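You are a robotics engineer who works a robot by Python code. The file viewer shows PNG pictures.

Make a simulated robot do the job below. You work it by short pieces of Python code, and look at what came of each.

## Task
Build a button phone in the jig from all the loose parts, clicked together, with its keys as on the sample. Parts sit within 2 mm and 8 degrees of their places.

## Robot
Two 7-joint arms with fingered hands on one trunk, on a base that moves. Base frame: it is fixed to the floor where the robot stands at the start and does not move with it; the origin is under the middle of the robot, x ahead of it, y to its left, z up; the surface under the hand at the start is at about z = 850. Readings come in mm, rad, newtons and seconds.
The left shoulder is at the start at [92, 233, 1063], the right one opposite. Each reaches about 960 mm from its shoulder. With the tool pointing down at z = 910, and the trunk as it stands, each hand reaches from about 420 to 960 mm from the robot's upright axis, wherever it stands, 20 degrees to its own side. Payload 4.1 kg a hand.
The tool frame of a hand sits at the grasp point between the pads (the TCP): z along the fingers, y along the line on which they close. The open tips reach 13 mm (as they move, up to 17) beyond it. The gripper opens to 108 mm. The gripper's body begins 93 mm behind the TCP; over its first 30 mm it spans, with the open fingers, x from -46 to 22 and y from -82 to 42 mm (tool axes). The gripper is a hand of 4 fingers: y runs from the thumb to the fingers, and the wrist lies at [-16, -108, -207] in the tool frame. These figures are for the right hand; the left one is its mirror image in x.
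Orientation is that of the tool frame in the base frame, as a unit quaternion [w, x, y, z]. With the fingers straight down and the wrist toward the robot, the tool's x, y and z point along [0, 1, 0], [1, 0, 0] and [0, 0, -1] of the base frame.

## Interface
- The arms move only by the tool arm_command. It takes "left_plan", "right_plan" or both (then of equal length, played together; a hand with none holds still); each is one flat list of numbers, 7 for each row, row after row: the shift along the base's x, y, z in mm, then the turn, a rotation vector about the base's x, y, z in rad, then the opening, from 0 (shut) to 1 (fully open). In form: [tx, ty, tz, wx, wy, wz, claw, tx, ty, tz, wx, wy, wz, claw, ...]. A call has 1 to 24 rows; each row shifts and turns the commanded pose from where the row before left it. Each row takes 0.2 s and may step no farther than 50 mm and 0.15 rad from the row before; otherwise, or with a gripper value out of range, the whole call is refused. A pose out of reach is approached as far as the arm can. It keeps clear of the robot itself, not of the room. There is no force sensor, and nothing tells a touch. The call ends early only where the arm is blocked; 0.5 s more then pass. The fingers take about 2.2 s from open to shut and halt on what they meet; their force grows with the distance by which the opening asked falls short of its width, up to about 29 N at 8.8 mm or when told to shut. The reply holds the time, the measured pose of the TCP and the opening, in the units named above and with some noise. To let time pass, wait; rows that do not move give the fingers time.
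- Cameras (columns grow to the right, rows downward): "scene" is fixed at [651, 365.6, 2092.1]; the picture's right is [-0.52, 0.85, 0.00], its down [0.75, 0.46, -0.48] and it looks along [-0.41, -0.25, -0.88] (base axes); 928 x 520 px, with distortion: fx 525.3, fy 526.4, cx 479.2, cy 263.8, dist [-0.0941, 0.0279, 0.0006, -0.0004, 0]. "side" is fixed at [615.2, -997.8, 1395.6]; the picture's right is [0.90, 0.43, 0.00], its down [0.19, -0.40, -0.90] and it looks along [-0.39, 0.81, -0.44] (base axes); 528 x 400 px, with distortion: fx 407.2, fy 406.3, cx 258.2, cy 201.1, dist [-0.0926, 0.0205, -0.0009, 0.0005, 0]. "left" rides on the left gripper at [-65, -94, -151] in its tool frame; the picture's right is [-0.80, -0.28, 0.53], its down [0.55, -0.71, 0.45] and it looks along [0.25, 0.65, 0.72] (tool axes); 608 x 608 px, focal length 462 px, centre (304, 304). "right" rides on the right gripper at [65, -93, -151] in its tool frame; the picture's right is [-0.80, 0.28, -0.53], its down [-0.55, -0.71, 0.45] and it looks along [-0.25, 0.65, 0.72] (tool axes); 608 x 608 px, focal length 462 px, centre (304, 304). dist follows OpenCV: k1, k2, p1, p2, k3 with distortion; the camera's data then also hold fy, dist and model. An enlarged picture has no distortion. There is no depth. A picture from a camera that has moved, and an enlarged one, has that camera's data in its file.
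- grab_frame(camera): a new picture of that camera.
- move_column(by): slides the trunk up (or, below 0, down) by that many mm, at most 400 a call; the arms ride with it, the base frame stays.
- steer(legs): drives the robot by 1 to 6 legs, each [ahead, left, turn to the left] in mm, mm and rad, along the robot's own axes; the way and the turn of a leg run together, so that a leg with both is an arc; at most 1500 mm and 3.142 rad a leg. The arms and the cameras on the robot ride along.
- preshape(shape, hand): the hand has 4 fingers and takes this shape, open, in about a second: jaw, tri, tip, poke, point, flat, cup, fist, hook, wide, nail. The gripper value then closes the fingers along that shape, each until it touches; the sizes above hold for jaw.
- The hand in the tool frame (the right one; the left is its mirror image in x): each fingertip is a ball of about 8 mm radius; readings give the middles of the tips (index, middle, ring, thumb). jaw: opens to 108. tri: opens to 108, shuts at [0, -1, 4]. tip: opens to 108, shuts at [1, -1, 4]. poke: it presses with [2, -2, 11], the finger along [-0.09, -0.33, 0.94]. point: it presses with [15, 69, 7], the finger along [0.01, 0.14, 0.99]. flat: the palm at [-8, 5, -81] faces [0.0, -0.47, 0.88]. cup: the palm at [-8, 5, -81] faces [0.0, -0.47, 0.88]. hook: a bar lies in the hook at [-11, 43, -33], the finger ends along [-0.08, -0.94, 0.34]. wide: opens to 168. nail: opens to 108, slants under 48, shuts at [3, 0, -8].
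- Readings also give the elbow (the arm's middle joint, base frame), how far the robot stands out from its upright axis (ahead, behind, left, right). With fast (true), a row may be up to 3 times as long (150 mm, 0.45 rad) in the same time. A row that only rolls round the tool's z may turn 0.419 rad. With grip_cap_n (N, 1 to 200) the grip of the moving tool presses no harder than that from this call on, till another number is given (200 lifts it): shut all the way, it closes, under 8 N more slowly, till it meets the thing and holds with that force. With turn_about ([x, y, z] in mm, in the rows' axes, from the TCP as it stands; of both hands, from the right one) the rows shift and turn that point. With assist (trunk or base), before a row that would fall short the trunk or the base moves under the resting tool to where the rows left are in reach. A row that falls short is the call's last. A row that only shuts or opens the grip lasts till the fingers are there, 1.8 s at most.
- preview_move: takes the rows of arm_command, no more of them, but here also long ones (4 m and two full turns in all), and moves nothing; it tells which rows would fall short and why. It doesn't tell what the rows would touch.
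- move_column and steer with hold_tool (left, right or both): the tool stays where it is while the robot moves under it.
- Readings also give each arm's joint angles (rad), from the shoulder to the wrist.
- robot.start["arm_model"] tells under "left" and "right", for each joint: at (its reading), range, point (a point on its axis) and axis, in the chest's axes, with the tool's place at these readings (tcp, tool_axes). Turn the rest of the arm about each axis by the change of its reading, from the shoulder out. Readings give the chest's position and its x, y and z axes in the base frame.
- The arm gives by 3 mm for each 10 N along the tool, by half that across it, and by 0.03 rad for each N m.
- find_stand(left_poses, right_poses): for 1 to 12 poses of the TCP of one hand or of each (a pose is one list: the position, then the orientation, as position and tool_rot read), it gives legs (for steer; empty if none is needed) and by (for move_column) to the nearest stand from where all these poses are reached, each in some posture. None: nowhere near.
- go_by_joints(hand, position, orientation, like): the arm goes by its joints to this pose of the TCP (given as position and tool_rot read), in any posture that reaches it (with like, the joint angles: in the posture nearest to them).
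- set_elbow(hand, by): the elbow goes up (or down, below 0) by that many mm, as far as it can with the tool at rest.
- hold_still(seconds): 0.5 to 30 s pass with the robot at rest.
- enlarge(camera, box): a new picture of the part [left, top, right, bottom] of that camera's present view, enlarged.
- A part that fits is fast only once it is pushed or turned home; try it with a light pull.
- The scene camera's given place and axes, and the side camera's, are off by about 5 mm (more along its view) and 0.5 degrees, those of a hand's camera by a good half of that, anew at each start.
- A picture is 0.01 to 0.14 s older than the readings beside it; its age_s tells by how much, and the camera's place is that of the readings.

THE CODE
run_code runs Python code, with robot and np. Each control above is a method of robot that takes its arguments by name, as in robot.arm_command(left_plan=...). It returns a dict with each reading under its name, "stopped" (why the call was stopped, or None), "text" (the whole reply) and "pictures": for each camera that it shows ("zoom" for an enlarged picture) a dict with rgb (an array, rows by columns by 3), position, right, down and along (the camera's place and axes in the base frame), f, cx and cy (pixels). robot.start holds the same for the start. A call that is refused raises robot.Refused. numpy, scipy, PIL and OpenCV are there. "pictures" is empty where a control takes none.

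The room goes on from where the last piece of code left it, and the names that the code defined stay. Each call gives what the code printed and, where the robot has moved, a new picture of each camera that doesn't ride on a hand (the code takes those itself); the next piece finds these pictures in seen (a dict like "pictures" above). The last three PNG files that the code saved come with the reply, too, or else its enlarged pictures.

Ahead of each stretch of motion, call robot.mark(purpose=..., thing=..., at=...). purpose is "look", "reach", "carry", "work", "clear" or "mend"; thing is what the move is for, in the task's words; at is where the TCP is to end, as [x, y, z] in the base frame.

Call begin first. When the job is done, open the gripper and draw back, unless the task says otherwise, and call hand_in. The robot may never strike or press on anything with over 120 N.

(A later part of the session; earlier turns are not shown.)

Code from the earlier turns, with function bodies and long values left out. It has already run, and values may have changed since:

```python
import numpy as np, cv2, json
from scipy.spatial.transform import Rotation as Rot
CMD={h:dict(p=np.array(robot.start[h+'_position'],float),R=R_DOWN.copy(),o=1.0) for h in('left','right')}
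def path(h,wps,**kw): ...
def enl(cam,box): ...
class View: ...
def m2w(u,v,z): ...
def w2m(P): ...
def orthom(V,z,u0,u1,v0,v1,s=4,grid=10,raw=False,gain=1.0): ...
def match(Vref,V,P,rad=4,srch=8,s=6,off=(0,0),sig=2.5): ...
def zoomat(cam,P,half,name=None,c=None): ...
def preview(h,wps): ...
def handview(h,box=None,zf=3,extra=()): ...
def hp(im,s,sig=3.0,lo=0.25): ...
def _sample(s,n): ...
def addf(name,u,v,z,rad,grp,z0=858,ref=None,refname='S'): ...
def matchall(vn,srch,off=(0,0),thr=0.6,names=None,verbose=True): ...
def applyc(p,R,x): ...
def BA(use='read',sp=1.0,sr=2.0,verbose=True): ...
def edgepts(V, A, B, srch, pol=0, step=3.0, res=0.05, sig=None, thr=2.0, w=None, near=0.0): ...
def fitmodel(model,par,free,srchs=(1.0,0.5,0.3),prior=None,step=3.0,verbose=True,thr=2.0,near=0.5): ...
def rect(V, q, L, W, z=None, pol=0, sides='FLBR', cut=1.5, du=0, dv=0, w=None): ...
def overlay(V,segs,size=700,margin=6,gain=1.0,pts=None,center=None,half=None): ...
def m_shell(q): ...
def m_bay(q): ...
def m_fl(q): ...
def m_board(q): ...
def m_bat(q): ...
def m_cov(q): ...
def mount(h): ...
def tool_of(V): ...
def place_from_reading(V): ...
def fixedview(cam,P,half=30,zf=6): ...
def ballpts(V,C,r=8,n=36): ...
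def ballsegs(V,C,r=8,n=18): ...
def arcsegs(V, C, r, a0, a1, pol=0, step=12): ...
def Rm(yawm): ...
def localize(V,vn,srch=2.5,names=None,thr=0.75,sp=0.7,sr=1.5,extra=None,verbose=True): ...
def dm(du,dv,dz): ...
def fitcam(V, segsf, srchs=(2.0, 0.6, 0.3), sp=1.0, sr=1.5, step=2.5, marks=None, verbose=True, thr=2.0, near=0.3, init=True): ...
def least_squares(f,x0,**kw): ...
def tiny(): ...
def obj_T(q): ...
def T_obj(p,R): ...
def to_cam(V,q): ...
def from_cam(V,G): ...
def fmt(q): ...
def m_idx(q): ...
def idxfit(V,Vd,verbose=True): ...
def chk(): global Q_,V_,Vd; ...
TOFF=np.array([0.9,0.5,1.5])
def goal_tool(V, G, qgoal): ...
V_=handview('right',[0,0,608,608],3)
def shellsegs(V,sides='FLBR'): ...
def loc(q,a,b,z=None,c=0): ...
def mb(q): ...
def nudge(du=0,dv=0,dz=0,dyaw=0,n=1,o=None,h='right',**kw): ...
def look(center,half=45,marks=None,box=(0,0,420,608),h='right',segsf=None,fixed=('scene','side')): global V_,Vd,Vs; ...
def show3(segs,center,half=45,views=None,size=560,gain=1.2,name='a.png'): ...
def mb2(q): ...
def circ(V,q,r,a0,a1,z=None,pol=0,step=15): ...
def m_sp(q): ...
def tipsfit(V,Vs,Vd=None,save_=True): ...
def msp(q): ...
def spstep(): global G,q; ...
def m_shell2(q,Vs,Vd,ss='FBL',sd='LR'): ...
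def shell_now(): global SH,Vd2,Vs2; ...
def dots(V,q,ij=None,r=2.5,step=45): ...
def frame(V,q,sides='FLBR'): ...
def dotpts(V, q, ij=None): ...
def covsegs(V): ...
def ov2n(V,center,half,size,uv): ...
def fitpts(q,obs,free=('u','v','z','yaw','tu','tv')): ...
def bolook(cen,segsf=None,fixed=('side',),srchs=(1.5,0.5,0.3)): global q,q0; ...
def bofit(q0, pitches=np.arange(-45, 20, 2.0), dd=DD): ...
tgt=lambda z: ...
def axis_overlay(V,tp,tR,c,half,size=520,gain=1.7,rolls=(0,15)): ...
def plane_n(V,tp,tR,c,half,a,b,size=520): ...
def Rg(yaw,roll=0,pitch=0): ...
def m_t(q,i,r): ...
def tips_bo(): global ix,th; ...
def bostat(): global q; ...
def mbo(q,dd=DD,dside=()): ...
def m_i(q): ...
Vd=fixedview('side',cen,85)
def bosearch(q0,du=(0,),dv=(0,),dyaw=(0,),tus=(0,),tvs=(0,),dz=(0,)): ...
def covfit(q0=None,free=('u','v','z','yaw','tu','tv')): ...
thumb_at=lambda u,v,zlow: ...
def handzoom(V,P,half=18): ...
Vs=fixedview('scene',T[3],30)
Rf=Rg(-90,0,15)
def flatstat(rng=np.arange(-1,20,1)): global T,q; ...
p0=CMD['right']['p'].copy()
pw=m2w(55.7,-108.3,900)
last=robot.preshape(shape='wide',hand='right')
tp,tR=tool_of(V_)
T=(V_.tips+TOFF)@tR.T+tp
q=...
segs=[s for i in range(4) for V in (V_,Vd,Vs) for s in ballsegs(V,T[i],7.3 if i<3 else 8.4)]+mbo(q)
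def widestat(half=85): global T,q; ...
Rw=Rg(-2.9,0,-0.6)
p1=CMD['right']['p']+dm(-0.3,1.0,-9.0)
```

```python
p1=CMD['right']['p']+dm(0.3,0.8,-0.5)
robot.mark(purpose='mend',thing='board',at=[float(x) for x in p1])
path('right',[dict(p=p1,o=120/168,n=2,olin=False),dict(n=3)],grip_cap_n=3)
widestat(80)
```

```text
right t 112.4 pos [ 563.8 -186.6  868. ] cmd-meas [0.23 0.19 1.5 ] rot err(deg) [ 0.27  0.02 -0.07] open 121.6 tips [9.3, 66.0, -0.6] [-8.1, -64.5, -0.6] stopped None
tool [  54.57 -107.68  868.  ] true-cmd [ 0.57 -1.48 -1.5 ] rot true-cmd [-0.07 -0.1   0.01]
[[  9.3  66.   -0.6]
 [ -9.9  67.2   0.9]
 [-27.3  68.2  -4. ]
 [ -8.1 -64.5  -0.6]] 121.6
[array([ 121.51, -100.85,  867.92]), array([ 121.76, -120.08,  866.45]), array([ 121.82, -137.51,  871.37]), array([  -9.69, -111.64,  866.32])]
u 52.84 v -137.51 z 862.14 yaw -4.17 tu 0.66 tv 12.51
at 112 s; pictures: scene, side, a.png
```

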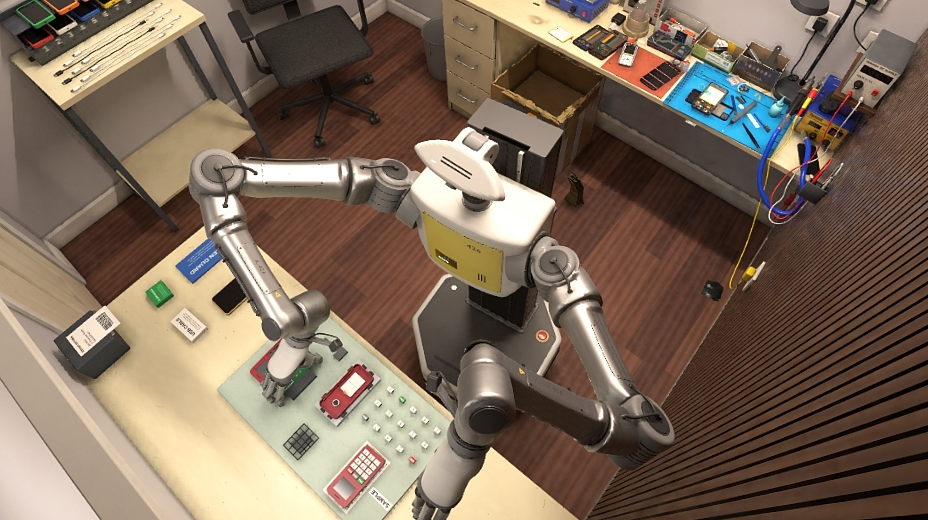

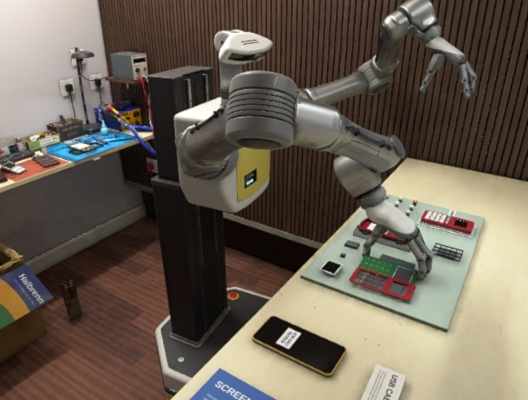

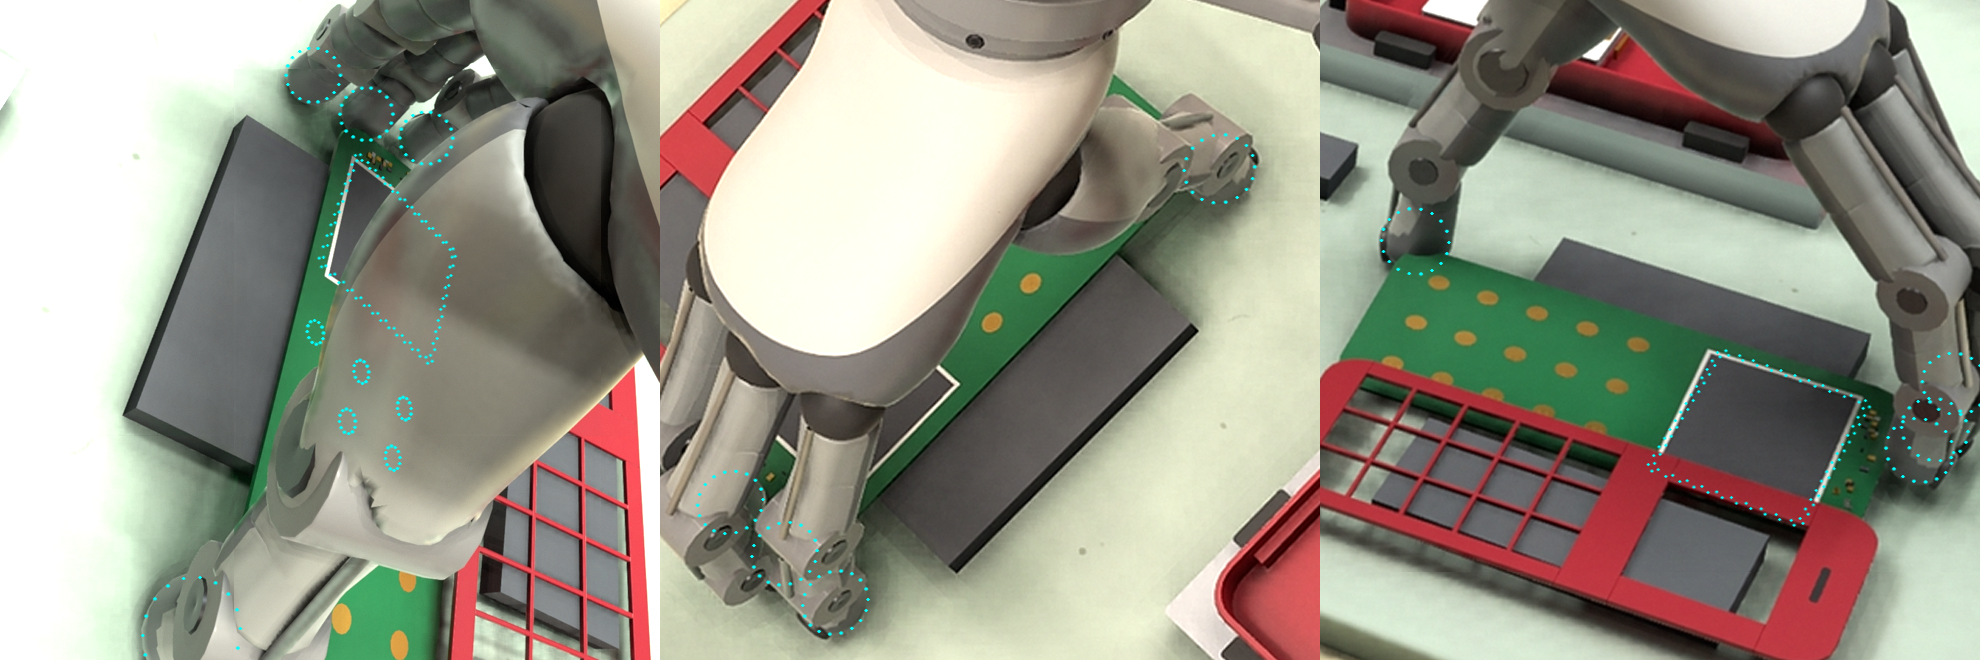

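```python
c=bosearch(dict(q,u=54.3,v=-137,z=864.7,yaw=-3.6,tu=0,tv=8),du=np.arange(-7,3.1,1),dv=np.arange(-10,1,1),dyaw=np.arange(-3,8.1,1),tvs=(7,8),dz=(0,-0.7)); print(fmt(c))
DSd=[(i,j) for i in range(5) for j in (0,1)]
q=fitmodel(lambda q:rect(Vd,q,q['fl'],q['fw'],du=q['f0'],pol=1,sides='FLB')+dots(Vd,q,DSd,r=2.62,step=30)+rect(V_,q,q['fl'],q['fw'],du=q['f0'],pol=1,sides='L')+dots(Vs,q,[(0,0),(1,0)],r=2.62,step=30)+rect(Vs,q,q['fl'],q['fw'],du=q['f0'],pol=1,sides='L'),c,['u','v','z','yaw','tu','tv'],srchs=(2,1.2,0.5,0.3),verbose=False,step=1.5); print(fmt(q))
segs=[s for V in (V_,Vs,Vd) for s in frame(V,q)+dots(V,q)+rect(V,q,125,55.2)]
show3(segs,m2w(54,-130,866),80,size=660,gain=1.4)
for a in(62.5,-62.5):
    for b in (27.6,-27.6): print(a,b,w2m(loc(q,a,b)))
```

```text
u 52.30 v -142.00 z 864.70 yaw 1.40 tu 0.00 tv 7.00
u 52.59 v -141.57 z 864.26 yaw 1.31 tu 0.27 tv 8.26
62.5 27.6 [ 114.43 -112.84  868.52]
62.5 -27.6 [ 115.72 -167.45  860.59]
-62.5 27.6 [ -10.53 -115.69  867.93]
-62.5 -27.6 [  -9.25 -170.3   860.  ]
at 112 s; pictures: a.png
```

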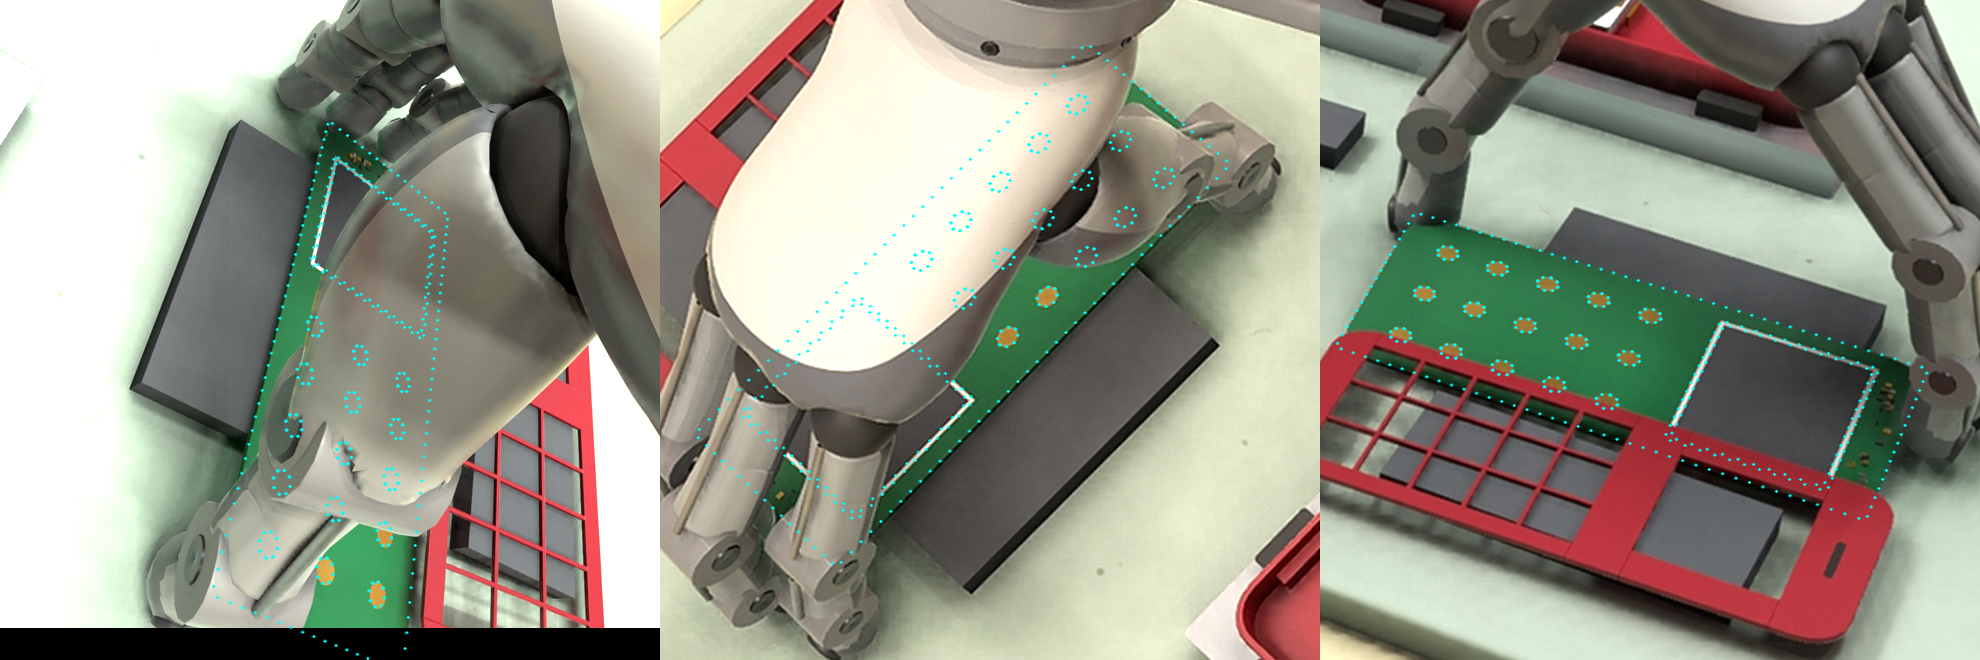

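```python
qb=dict(q)
print(w2m(loc(q,-62.5,-1)))
p0=CMD['right']['p'].copy()
Rw=Rg(0,0,-2)
TW=np.array([-8.6,-74.2,-5.3])+TOFF   # thumb at opening 135
err=dm(0.6,-1.5,-1.8)
thw=lambda u,v,z: m2w(u,v,z)-Rw@TW-err
print(w2m(thw(-22,-144,867.8)), [w2m(thw(-22,-144,867.8)+err+Rw@(np.array(t)+TOFF)) for t in ([9.4,75,-5],[-9.6,76,-3.5],[-28.5,75.6,-8.5])])
robot.mark(purpose='mend',thing='board',at=[float(x) for x in thw(-3,-144,867.8)])
path('right',[dict(p=p0+dm(-1,1,2),o=135/168,n=3,olin=False),dict(p=thw(-22,-144,870),R=Rw,n=3),dict(p=thw(-19,-144,867.8),n=1,ease=False),dict(p=thw(-3,-144,867.8),n=4,ease=False)])
def lean(du=(0,),dv=(0,),dyaw=(0,),half=85,vs=((0,0),(1,0))):
    global q,T
    look(m2w(q['u']+np.mean(du),q['v'],870),half+15,segsf=lambda V:[],box=(0,0,608,608))
    tp,tR=tool_of(V_); T=(V_.tips+TOFF)@tR.T+tp; print(V_.open,[w2m(t) for t in T])
    c=bosearch(q,du=du,dv=dv,dyaw=dyaw,tus=(q['tu'],),tvs=(q['tv'],)); print(fmt(c))
    q=fitmodel(lambda q:rect(Vd,q,q['fl'],q['fw'],du=q['f0'],pol=1,sides='FLB')+dots(Vd,q,DSd,r=2.62,step=30)+rect(V_,q,q['fl'],q['fw'],du=q['f0'],pol=1,sides='L')+dots(Vs,q,vs,r=2.62,step=30)+rect(Vs,q,q['fl'],q['fw'],du=q['f0'],pol=1,sides='L'),c,['u','v','z','yaw','tu','tv'],srchs=(2,1.2,0.5,0.3),verbose=False,step=1.5); print(fmt(q))
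    segs=[s for V in (V_,Vs,Vd) for s in frame(V,q)+dots(V,q)+rect(V,q,125,55.2)+ballsegs(V,T[3],8.4)]
    show3(segs,m2w(q['u'],q['v']+10,866),half,size=660,gain=1.4)
lean(np.arange(8,20,1),np.arange(-3,3.1,1),np.arange(-5,5.1,1))
```

```text
[  -9.87 -143.98  863.82]
[  51.19 -134.8   868.37] [array([ 127.12, -126.  ,  872.71]), array([ 128.17, -145.  ,  871.24]), array([ 127.6 , -163.9 ,  876.23])]
right t 115.4 pos [ 576.5 -216.5  867.1] cmd-meas [-0.61 -0.56  1.27] rot err(deg) [-0.15 -0.04  0.07] open 135.3 tips [8.9, 74.3, -5.4] [-8.9, -74.6, -5.0] stopped None
tool [  70.48 -136.79  867.33] true-cmd [ 0.29 -1.99 -1.05] rot true-cmd [ 0.21 -0.01 -0.12]
135.3 [array([ 145.12, -127.17,  873.85]), array([ 146.23, -144.96,  872.42]), array([ 146.52, -163.38,  877.27]), array([  -3.71, -144.63,  868.24])]
u 64.59 v -143.57 z 864.26 yaw -0.69 tu 0.27 tv 8.26
u 64.68 v -143.64 z 864.02 yaw -0.21 tu 0.08 tv 8.28
at 115 s; pictures: scene, side, a.png
```

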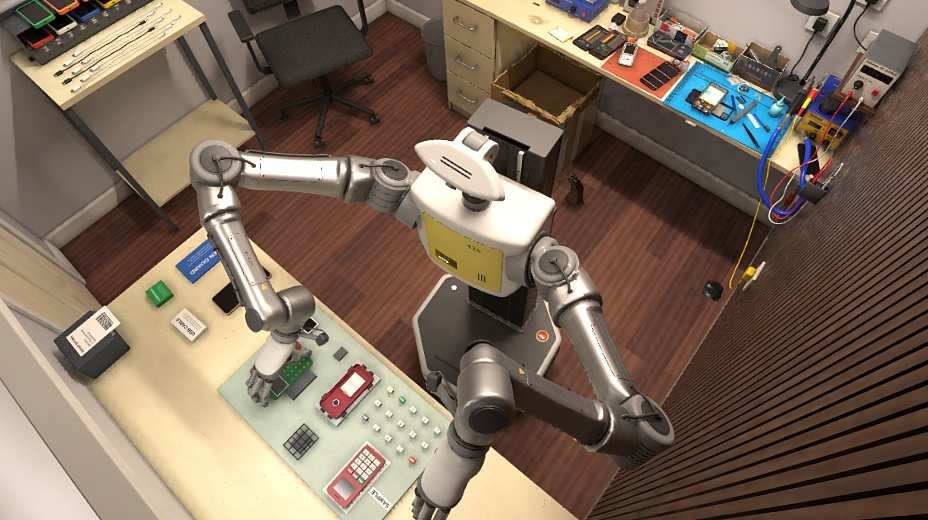

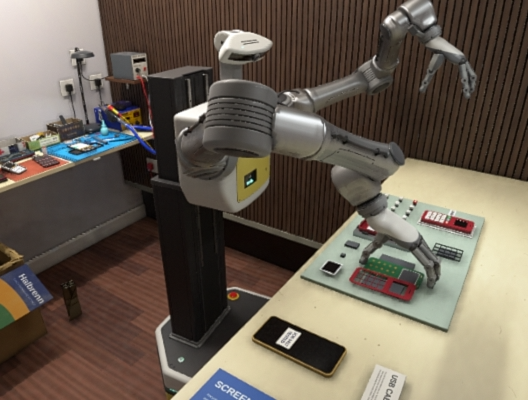

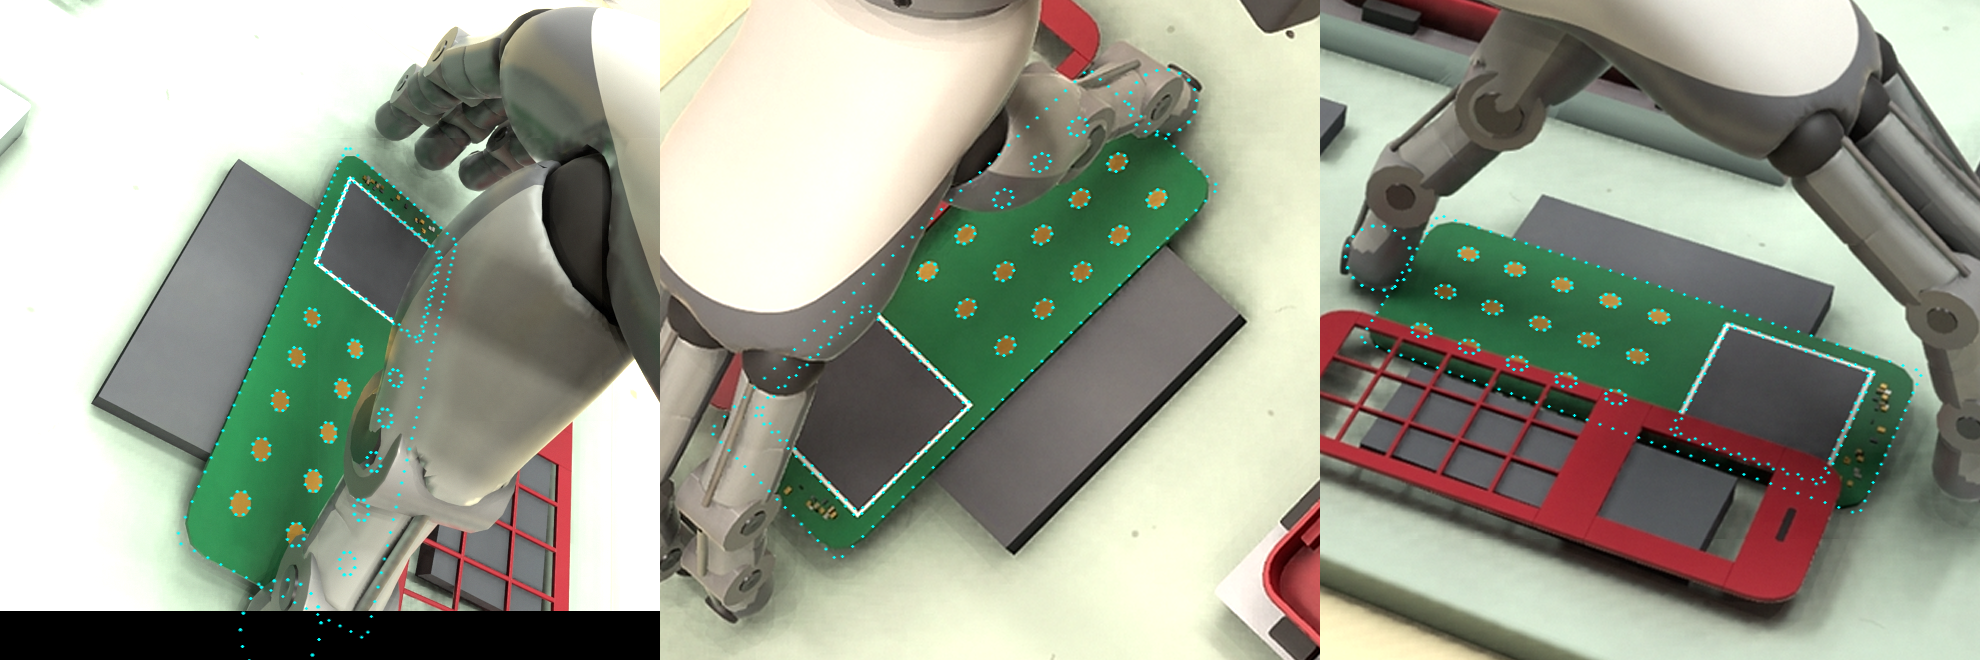

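```python
p0=CMD['right']['p'].copy()
robot.mark(purpose='mend',thing='board',at=[float(x) for x in p0+dm(15.5,-4,-0.8)])
path('right',[dict(p=p0+dm(-1.8,-3,0),n=1,ease=False),dict(p=p0+dm(-1,-7,-0.8),n=1,ease=False),dict(p=p0+dm(15.5,-4,-0.8),n=5,ease=False)])
lean(np.arange(10,20,1),np.arange(-3,3.1,1),np.arange(-5,5.1,1))
for a in(62.5,-62.5):
    for b in (27.6,-27.6): print(a,b,w2m(loc(q,a,b)))
```

```text
right t 117.1 pos [ 590.  -223.   867.3] cmd-meas [ 0.64 -0.27  0.27] rot err(deg) [-0.15 -0.04 -0.02] open 135.3 tips [8.9, 74.3, -5.4] [-8.9, -74.6, -5.0] stopped None
tool [  86.07 -139.44  865.99] true-cmd [ 0.38 -0.64 -1.58] rot true-cmd [ 0.18  0.   -0.08]
135.3 [array([ 160.71, -129.76,  872.5 ]), array([ 161.83, -147.56,  871.08]), array([ 162.13, -165.98,  875.93]), array([  11.88, -147.34,  866.92])]
u 81.68 v -142.64 z 864.02 yaw 0.79 tu 0.08 tv 8.28
u 81.21 v -142.05 z 864.14 yaw -0.38 tu 0.08 tv 8.50
62.5 27.6 [ 143.89 -115.17  868.31]
62.5 -27.6 [ 143.53 -169.76  860.14]
-62.5 27.6 [  18.89 -114.33  868.14]
-62.5 -27.6 [  18.54 -168.93  859.98]
at 117 s; pictures: scene, side, a.png
```

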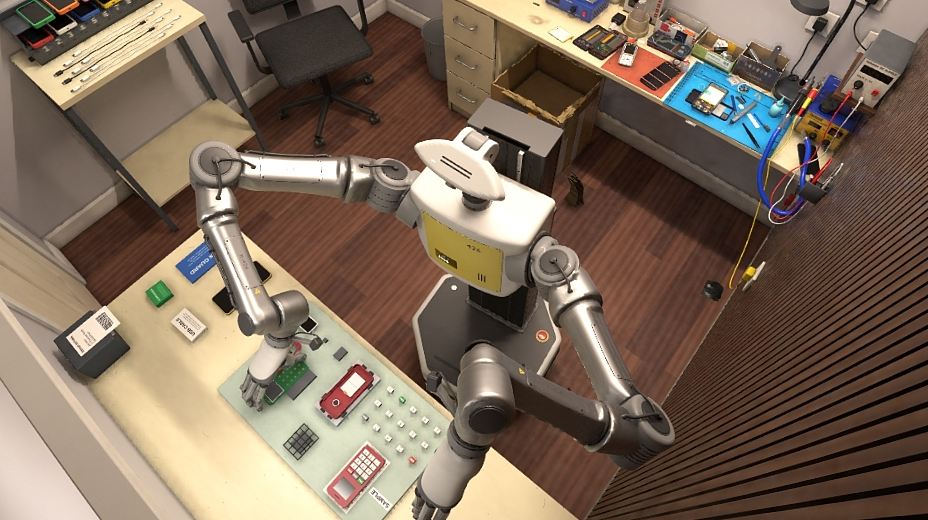

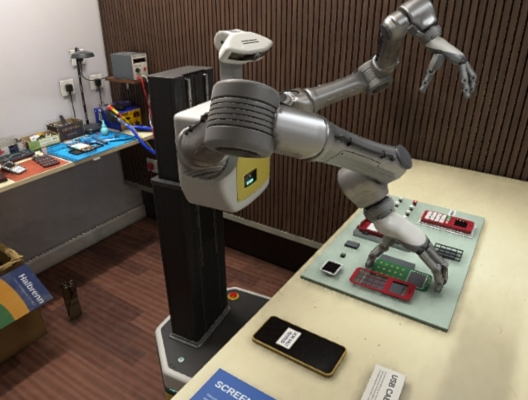

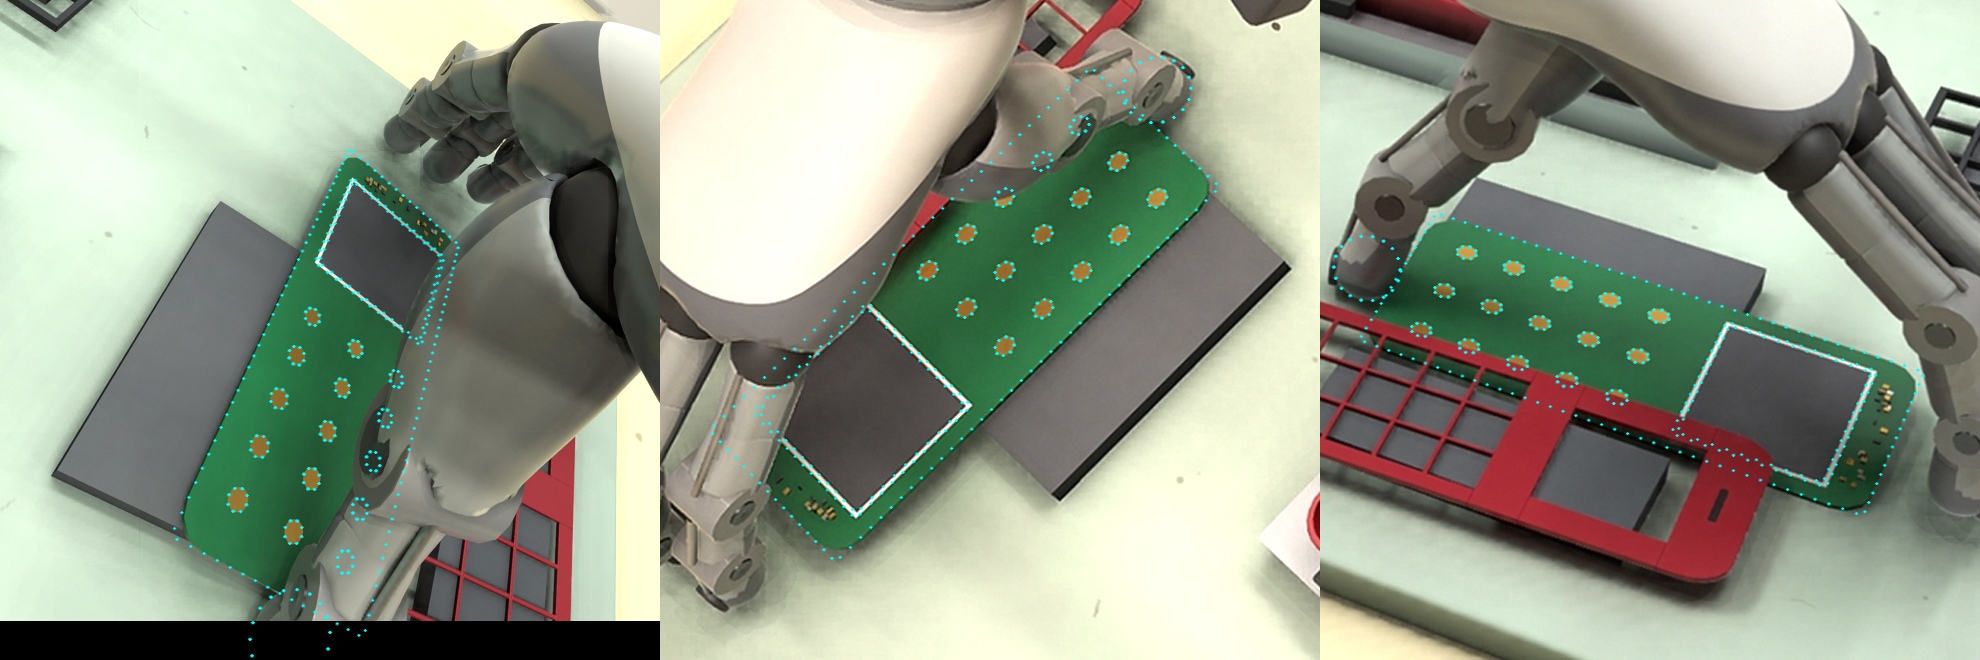

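```python
Rb0=obj_T(dict(u=0,v=0,z=0,yaw=0))[1]
def rel_pose(q,a,b,c,roll=9.5,dyaw=-1.6):
    p,R=obj_T(q); Rh=R@Rb0.T@Rg(-90+dyaw,roll); return p+R@np.array([a,b,c]),Rh
ph,Rh=rel_pose(q,49,0.9,0.2)
for nm,t in(('index',[0,33,-7.5]),('thumb',[0,-33,-7.5]),('body',[-16,-108,-207])): print(nm,w2m(ph+Rh@np.array(t)))
print(w2m(ph))
p0=CMD['right']['p'].copy()
preview('right',[(p0+dm(-3,0,25),Rw),(ph+[0,0,40],Rh),(ph,Rh),rel_pose(dict(q,u=60,v=-104,z=867.2,tv=0),49,0.9,0.2)])
```

```text
index [ 127.83 -175.18  866.98]
thumb [ 130.09 -109.94  876.74]
body [  83.54  -62.84 1079.95]
[ 130.22 -141.51  864.54]
right -> every row is in reach
right fingertips at the last pose, as now bent (base frame): [[614.0, -268.0, 872.0], [596.0, -264.0, 868.0], [578.0, -262.0, 869.0], [624.0, -117.0, 870.0]]
at 117 s; pictures: scene, side
```

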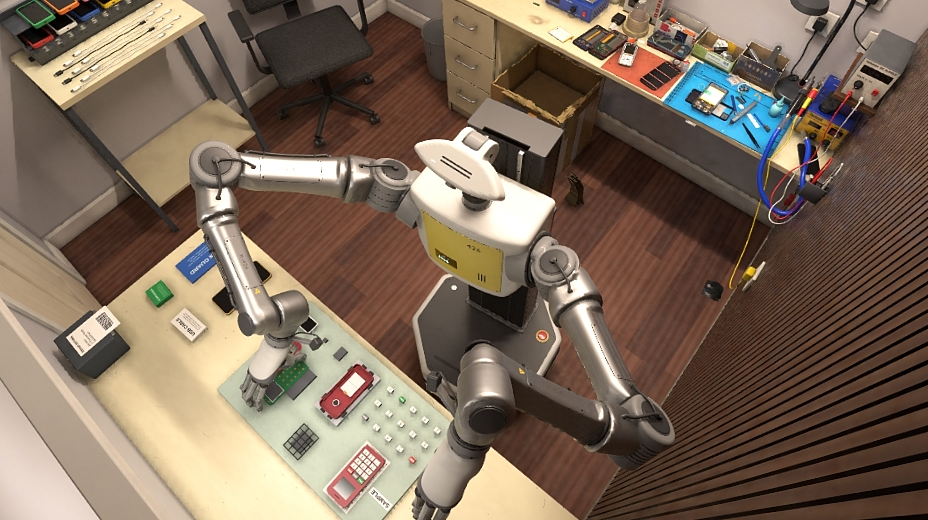

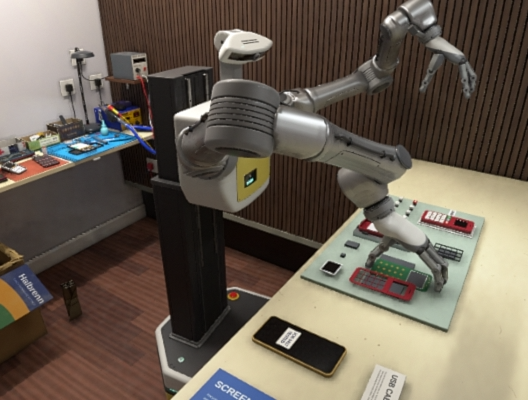

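```python
qn=dict(q,u=q['u']+4.3)
ph,Rh=rel_pose(qn,48.3,0.9,0.2)
robot.mark(purpose='mend',thing='board',at=[float(x) for x in ph+[0,0,14]])
path('right',[dict(p=p0+dm(4.3,0.8,0),n=2,ease=False),dict(p=p0+dm(1,0.8,6),n=1,ease=False),dict(p=p0+dm(4,0,30),n=1,ease=False),dict(p=ph+[0,0,42],R=Rh,n=15)])
last=robot.preshape(shape='nail',hand='right'); CMD['right']['o']=1.0
path('right',[dict(p=ph+[0,0,36],o=52/108,n=2,olin=False),dict(p=ph+[0,0,14],n=5),dict(n=1)],grip_cap_n=5)
look(m2w(110,-140,868),60,fixed=('side',),segsf=lambda V:[])
q=fitmodel(lambda q:frame(V_,q,'FL')+rect(Vd,q,q['fl'],q['fw'],du=q['f0'],pol=1,sides='LB')+dots(Vd,q,DSd,r=2.62,step=30),qn,['u','v','z','yaw','tu','tv'],srchs=(2,1.2,0.5,0.3),verbose=False,step=1.5); print(fmt(q))
tp,tR=tool_of(V_); T=(V_.tips+TOFF)@tR.T+tp; print(V_.open,[w2m(t) for t in T])
segs=[s for V in (V_,Vd) for s in frame(V,q)+dots(V,q)+rect(V,q,125,55.2)+ballsegs(V,T[3],8.4)+ballsegs(V,T[0],7.3)]
show3(segs,m2w(125,-142,870),50,views=(V_,Vd),size=800,gain=1.4)
```

```text
right t 121.4 pos [ 637.9 -235.3  905.5] cmd-meas [-0.04  2.35  1.04] rot err(deg) [0.02 0.05 0.16] open 135.3 tips [8.9, 74.3, -5.4] [-8.9, -74.6, -5.0] stopped None
right t 124.4 pos [ 637.7 -233.9  876.7] cmd-meas [0.16 0.95 1.84] rot err(deg) [0.04 0.17 0.05] open 51.8 tips [-0.6, 32.8, -6.6] [-2.3, -33.6, -6.0] stopped None
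tool [ 134.   -141.87  876.9 ] true-cmd [ 0.18 -0.36 -1.64] rot true-cmd [-0.08 -0.11 -0.08]
u 86.52 v -142.07 z 864.13 yaw 0.02 tu 0.06 tv 8.54
51.8 [array([ 132.26, -175.51,  877.04]), array([ 117.18, -144.17,  924.38]), array([  98.91, -140.98,  931.09]), array([ 133.03, -109.69,  885.92])]
at 124 s; pictures: scene, side, a.png
```

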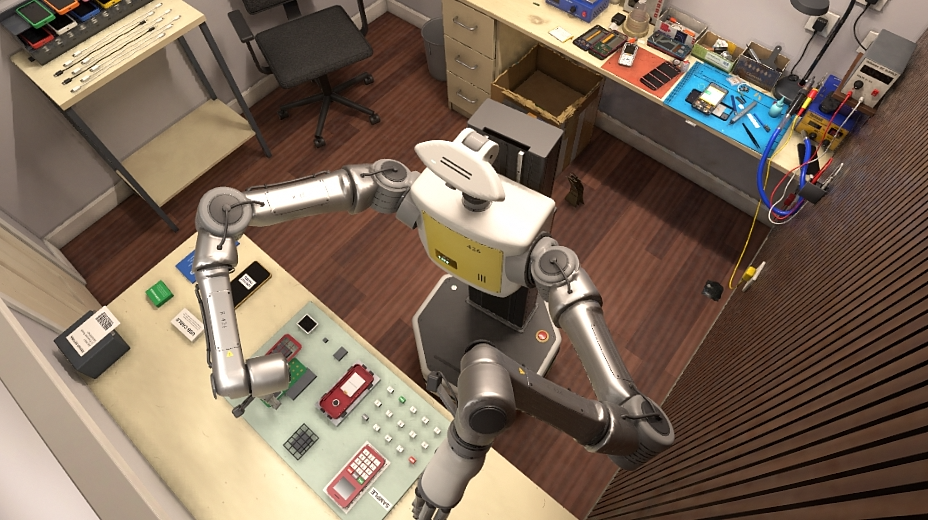

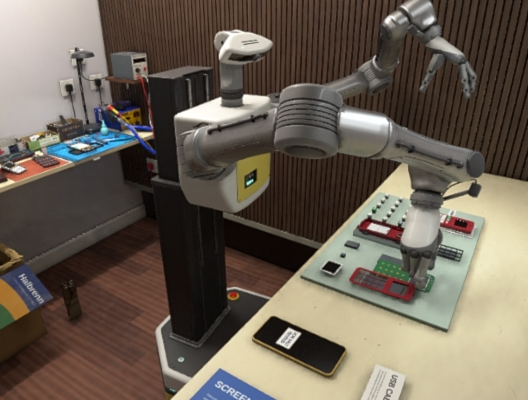

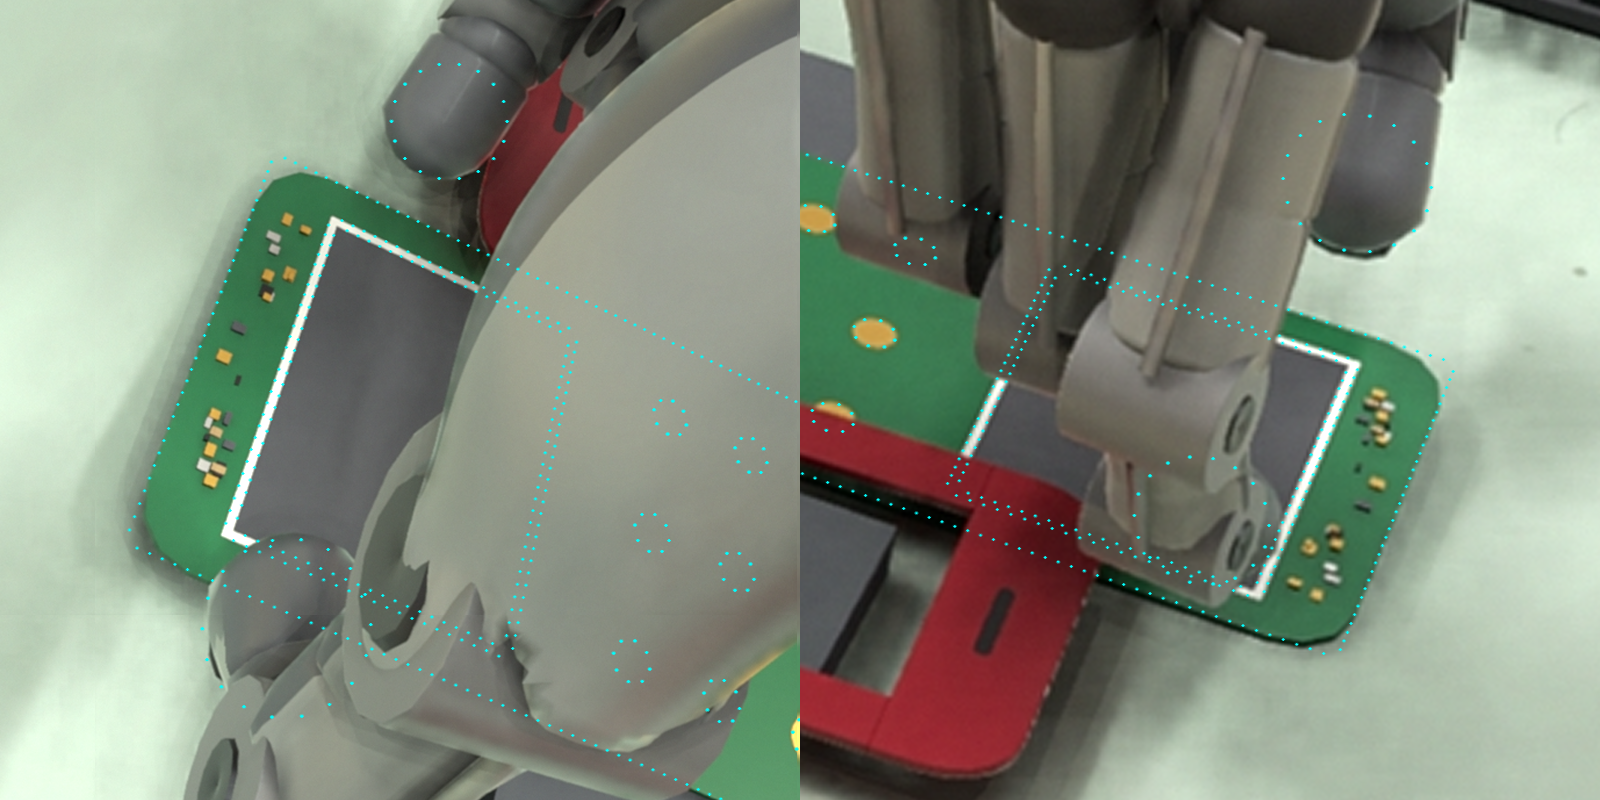

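```python
def terr():
    tp,tR=tool_of(V_); return tp-V_.cmd['p']
e=terr()
pa,Rh=rel_pose(q,48.8,0.9,5.5); pb,_=rel_pose(q,48.8,0.9,1.7)
robot.mark(purpose='mend',thing='board',at=[float(x) for x in pb])
path('right',[dict(p=pa-e,R=Rh,n=2),dict(p=pb-e,n=2)])
def fstat(c=None,half=45,sr=(2,1.2,0.5,0.3)):
    global q,T,tp,tR
    look(loc(q,10,0),70,fixed=('side',),segsf=lambda V:[])
    q=fitmodel(lambda q:frame(V_,q,'F')+rect(V_,q,125,55.25,sides='F',cut=10,pol=-1)+rect(Vd,q,q['fl'],q['fw'],du=q['f0'],pol=1,sides='FB')+dots(Vd,q,DSd,r=2.62,step=30)+dots(V_,q,[(0,0),(1,0),(2,0)],r=2.62,step=30)+frame(V_,q,'R')+frame(V_,q,'L'),c or q,['u','v','z','yaw','tu','tv'],srchs=sr,verbose=False,step=1.5); print('board',fmt(q))
    tp,tR=tool_of(V_); T=(V_.tips+TOFF)@tR.T+tp; p,R=obj_T(q)
    print('open',V_.open,'tool in board',R.T@(tp-p),'index',R.T@(T[0]-p),'thumb',R.T@(T[3]-p))
    print('hand rel (yaw, roll, pitch)',Rot.from_matrix((R@Rb0.T@Rg(-90)).T@tR).as_euler('yxz',degrees=True)[[2,0,1]]*[-1,1,1])
    segs=[s for V in (V_,Vd) for s in frame(V,q)+dots(V,q)+rect(V,q,125,55.2)+ballsegs(V,T[3],8.4)+ballsegs(V,T[0],7.3)]
    show3(segs,tp+[0,0,3],half,views=(V_,Vd),size=800,gain=1.5)
fstat()
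```

```text
right t 125.6 pos [ 638.5 -234.3  866.3] cmd-meas [0.73 1.61 1.33] rot err(deg) [ 0.23  0.07 -0.01] open 51.6 tips [-0.2, 34.0, -5.2] [-1.7, -34.0, -7.2] stopped None
tool [ 135.82 -141.76  866.67] true-cmd [ 0.69 -0.71 -0.96] rot true-cmd [-0.2  -0.09 -0.04]
board u 86.49 v -142.06 z 864.04 yaw 0.00 tu -0.07 tv 8.49
open 51.6 tool in board [49.33  0.69  2.61] index [ 48.44 -33.79   6.45] thumb [48.5  34.24  8.03]
hand rel (yaw, roll, pitch) [-1.59  9.75 -0.12]
at 126 s; pictures: scene, side, a.png
```

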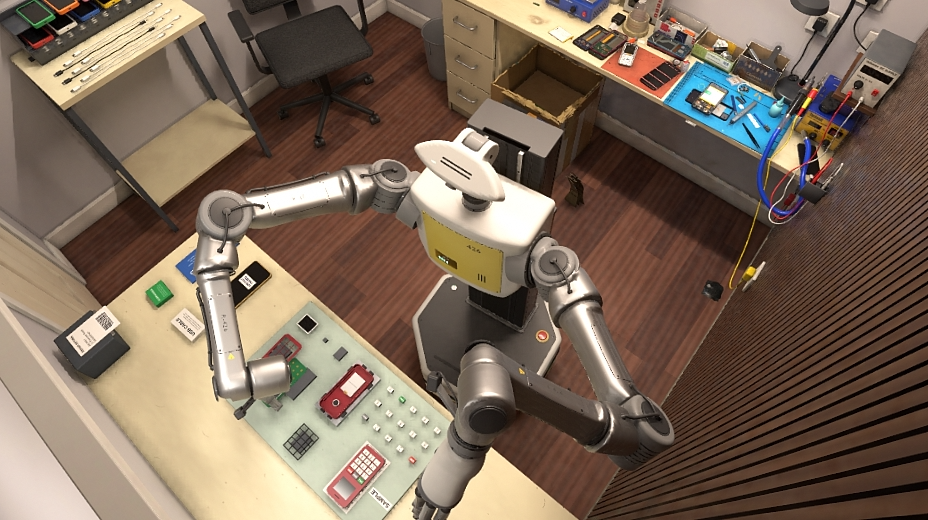

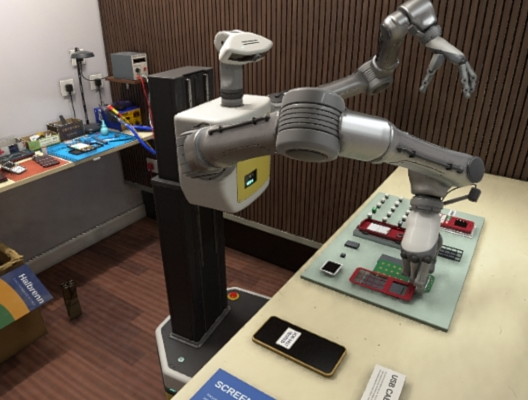

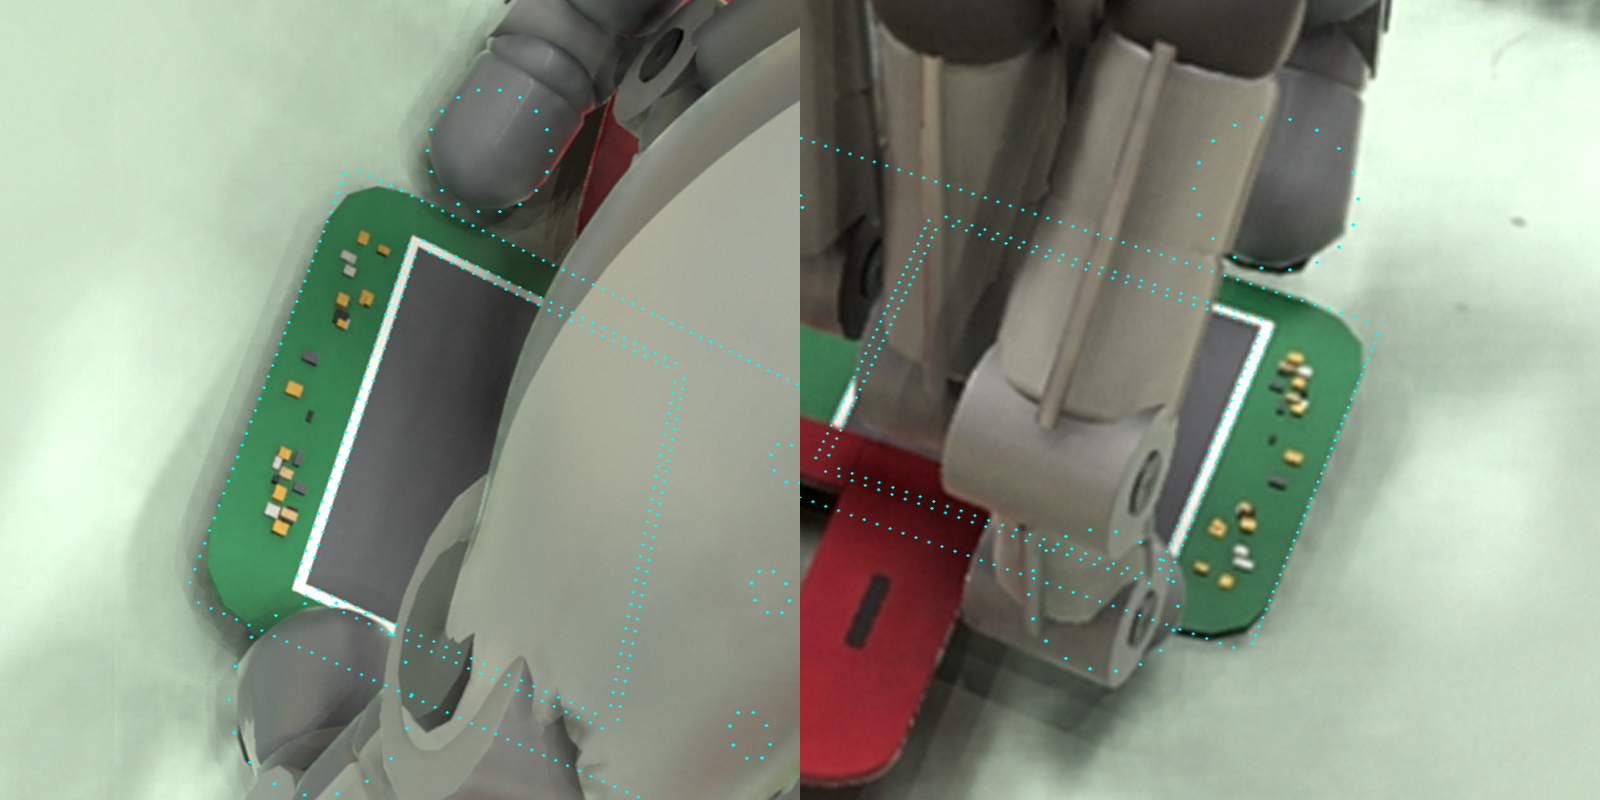

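```python
nb=obj_T(q)[1][:,2]; p0=CMD['right']['p'].copy()
robot.mark(purpose='mend',thing='board',at=[float(x) for x in p0-2.7*nb])
path('right',[dict(p=p0-2.7*nb+dm(-0.4,0.2,0),n=2),dict(o=42.5/108,n=1,olin=False),dict(n=2)],grip_cap_n=5)
fstat()
```

```text
right t 127.6 pos [ 638.1 -232.3  863. ] cmd-meas [0.82 0.26 1.96] rot err(deg) [ 0.23  0.07 -0.01] open 46.3 tips [1.0, 29.9, -7.9] [-2.3, -31.3, -8.9] stopped None
tool [ 134.79 -140.49  863.9 ] true-cmd [ 0.06 -0.05 -1.06] rot true-cmd [-0.23 -0.05 -0.01]
board u 86.54 v -142.14 z 864.86 yaw 0.68 tu -0.71 tv 8.28
open 46.3 tool in board [48.27  1.01 -0.51] index [ 47.85 -29.4    6.09] thumb [46.71 31.89  6.55]
hand rel (yaw, roll, pitch) [-2.14 10.44  0.07]
at 128 s; pictures: scene, side, a.png
```

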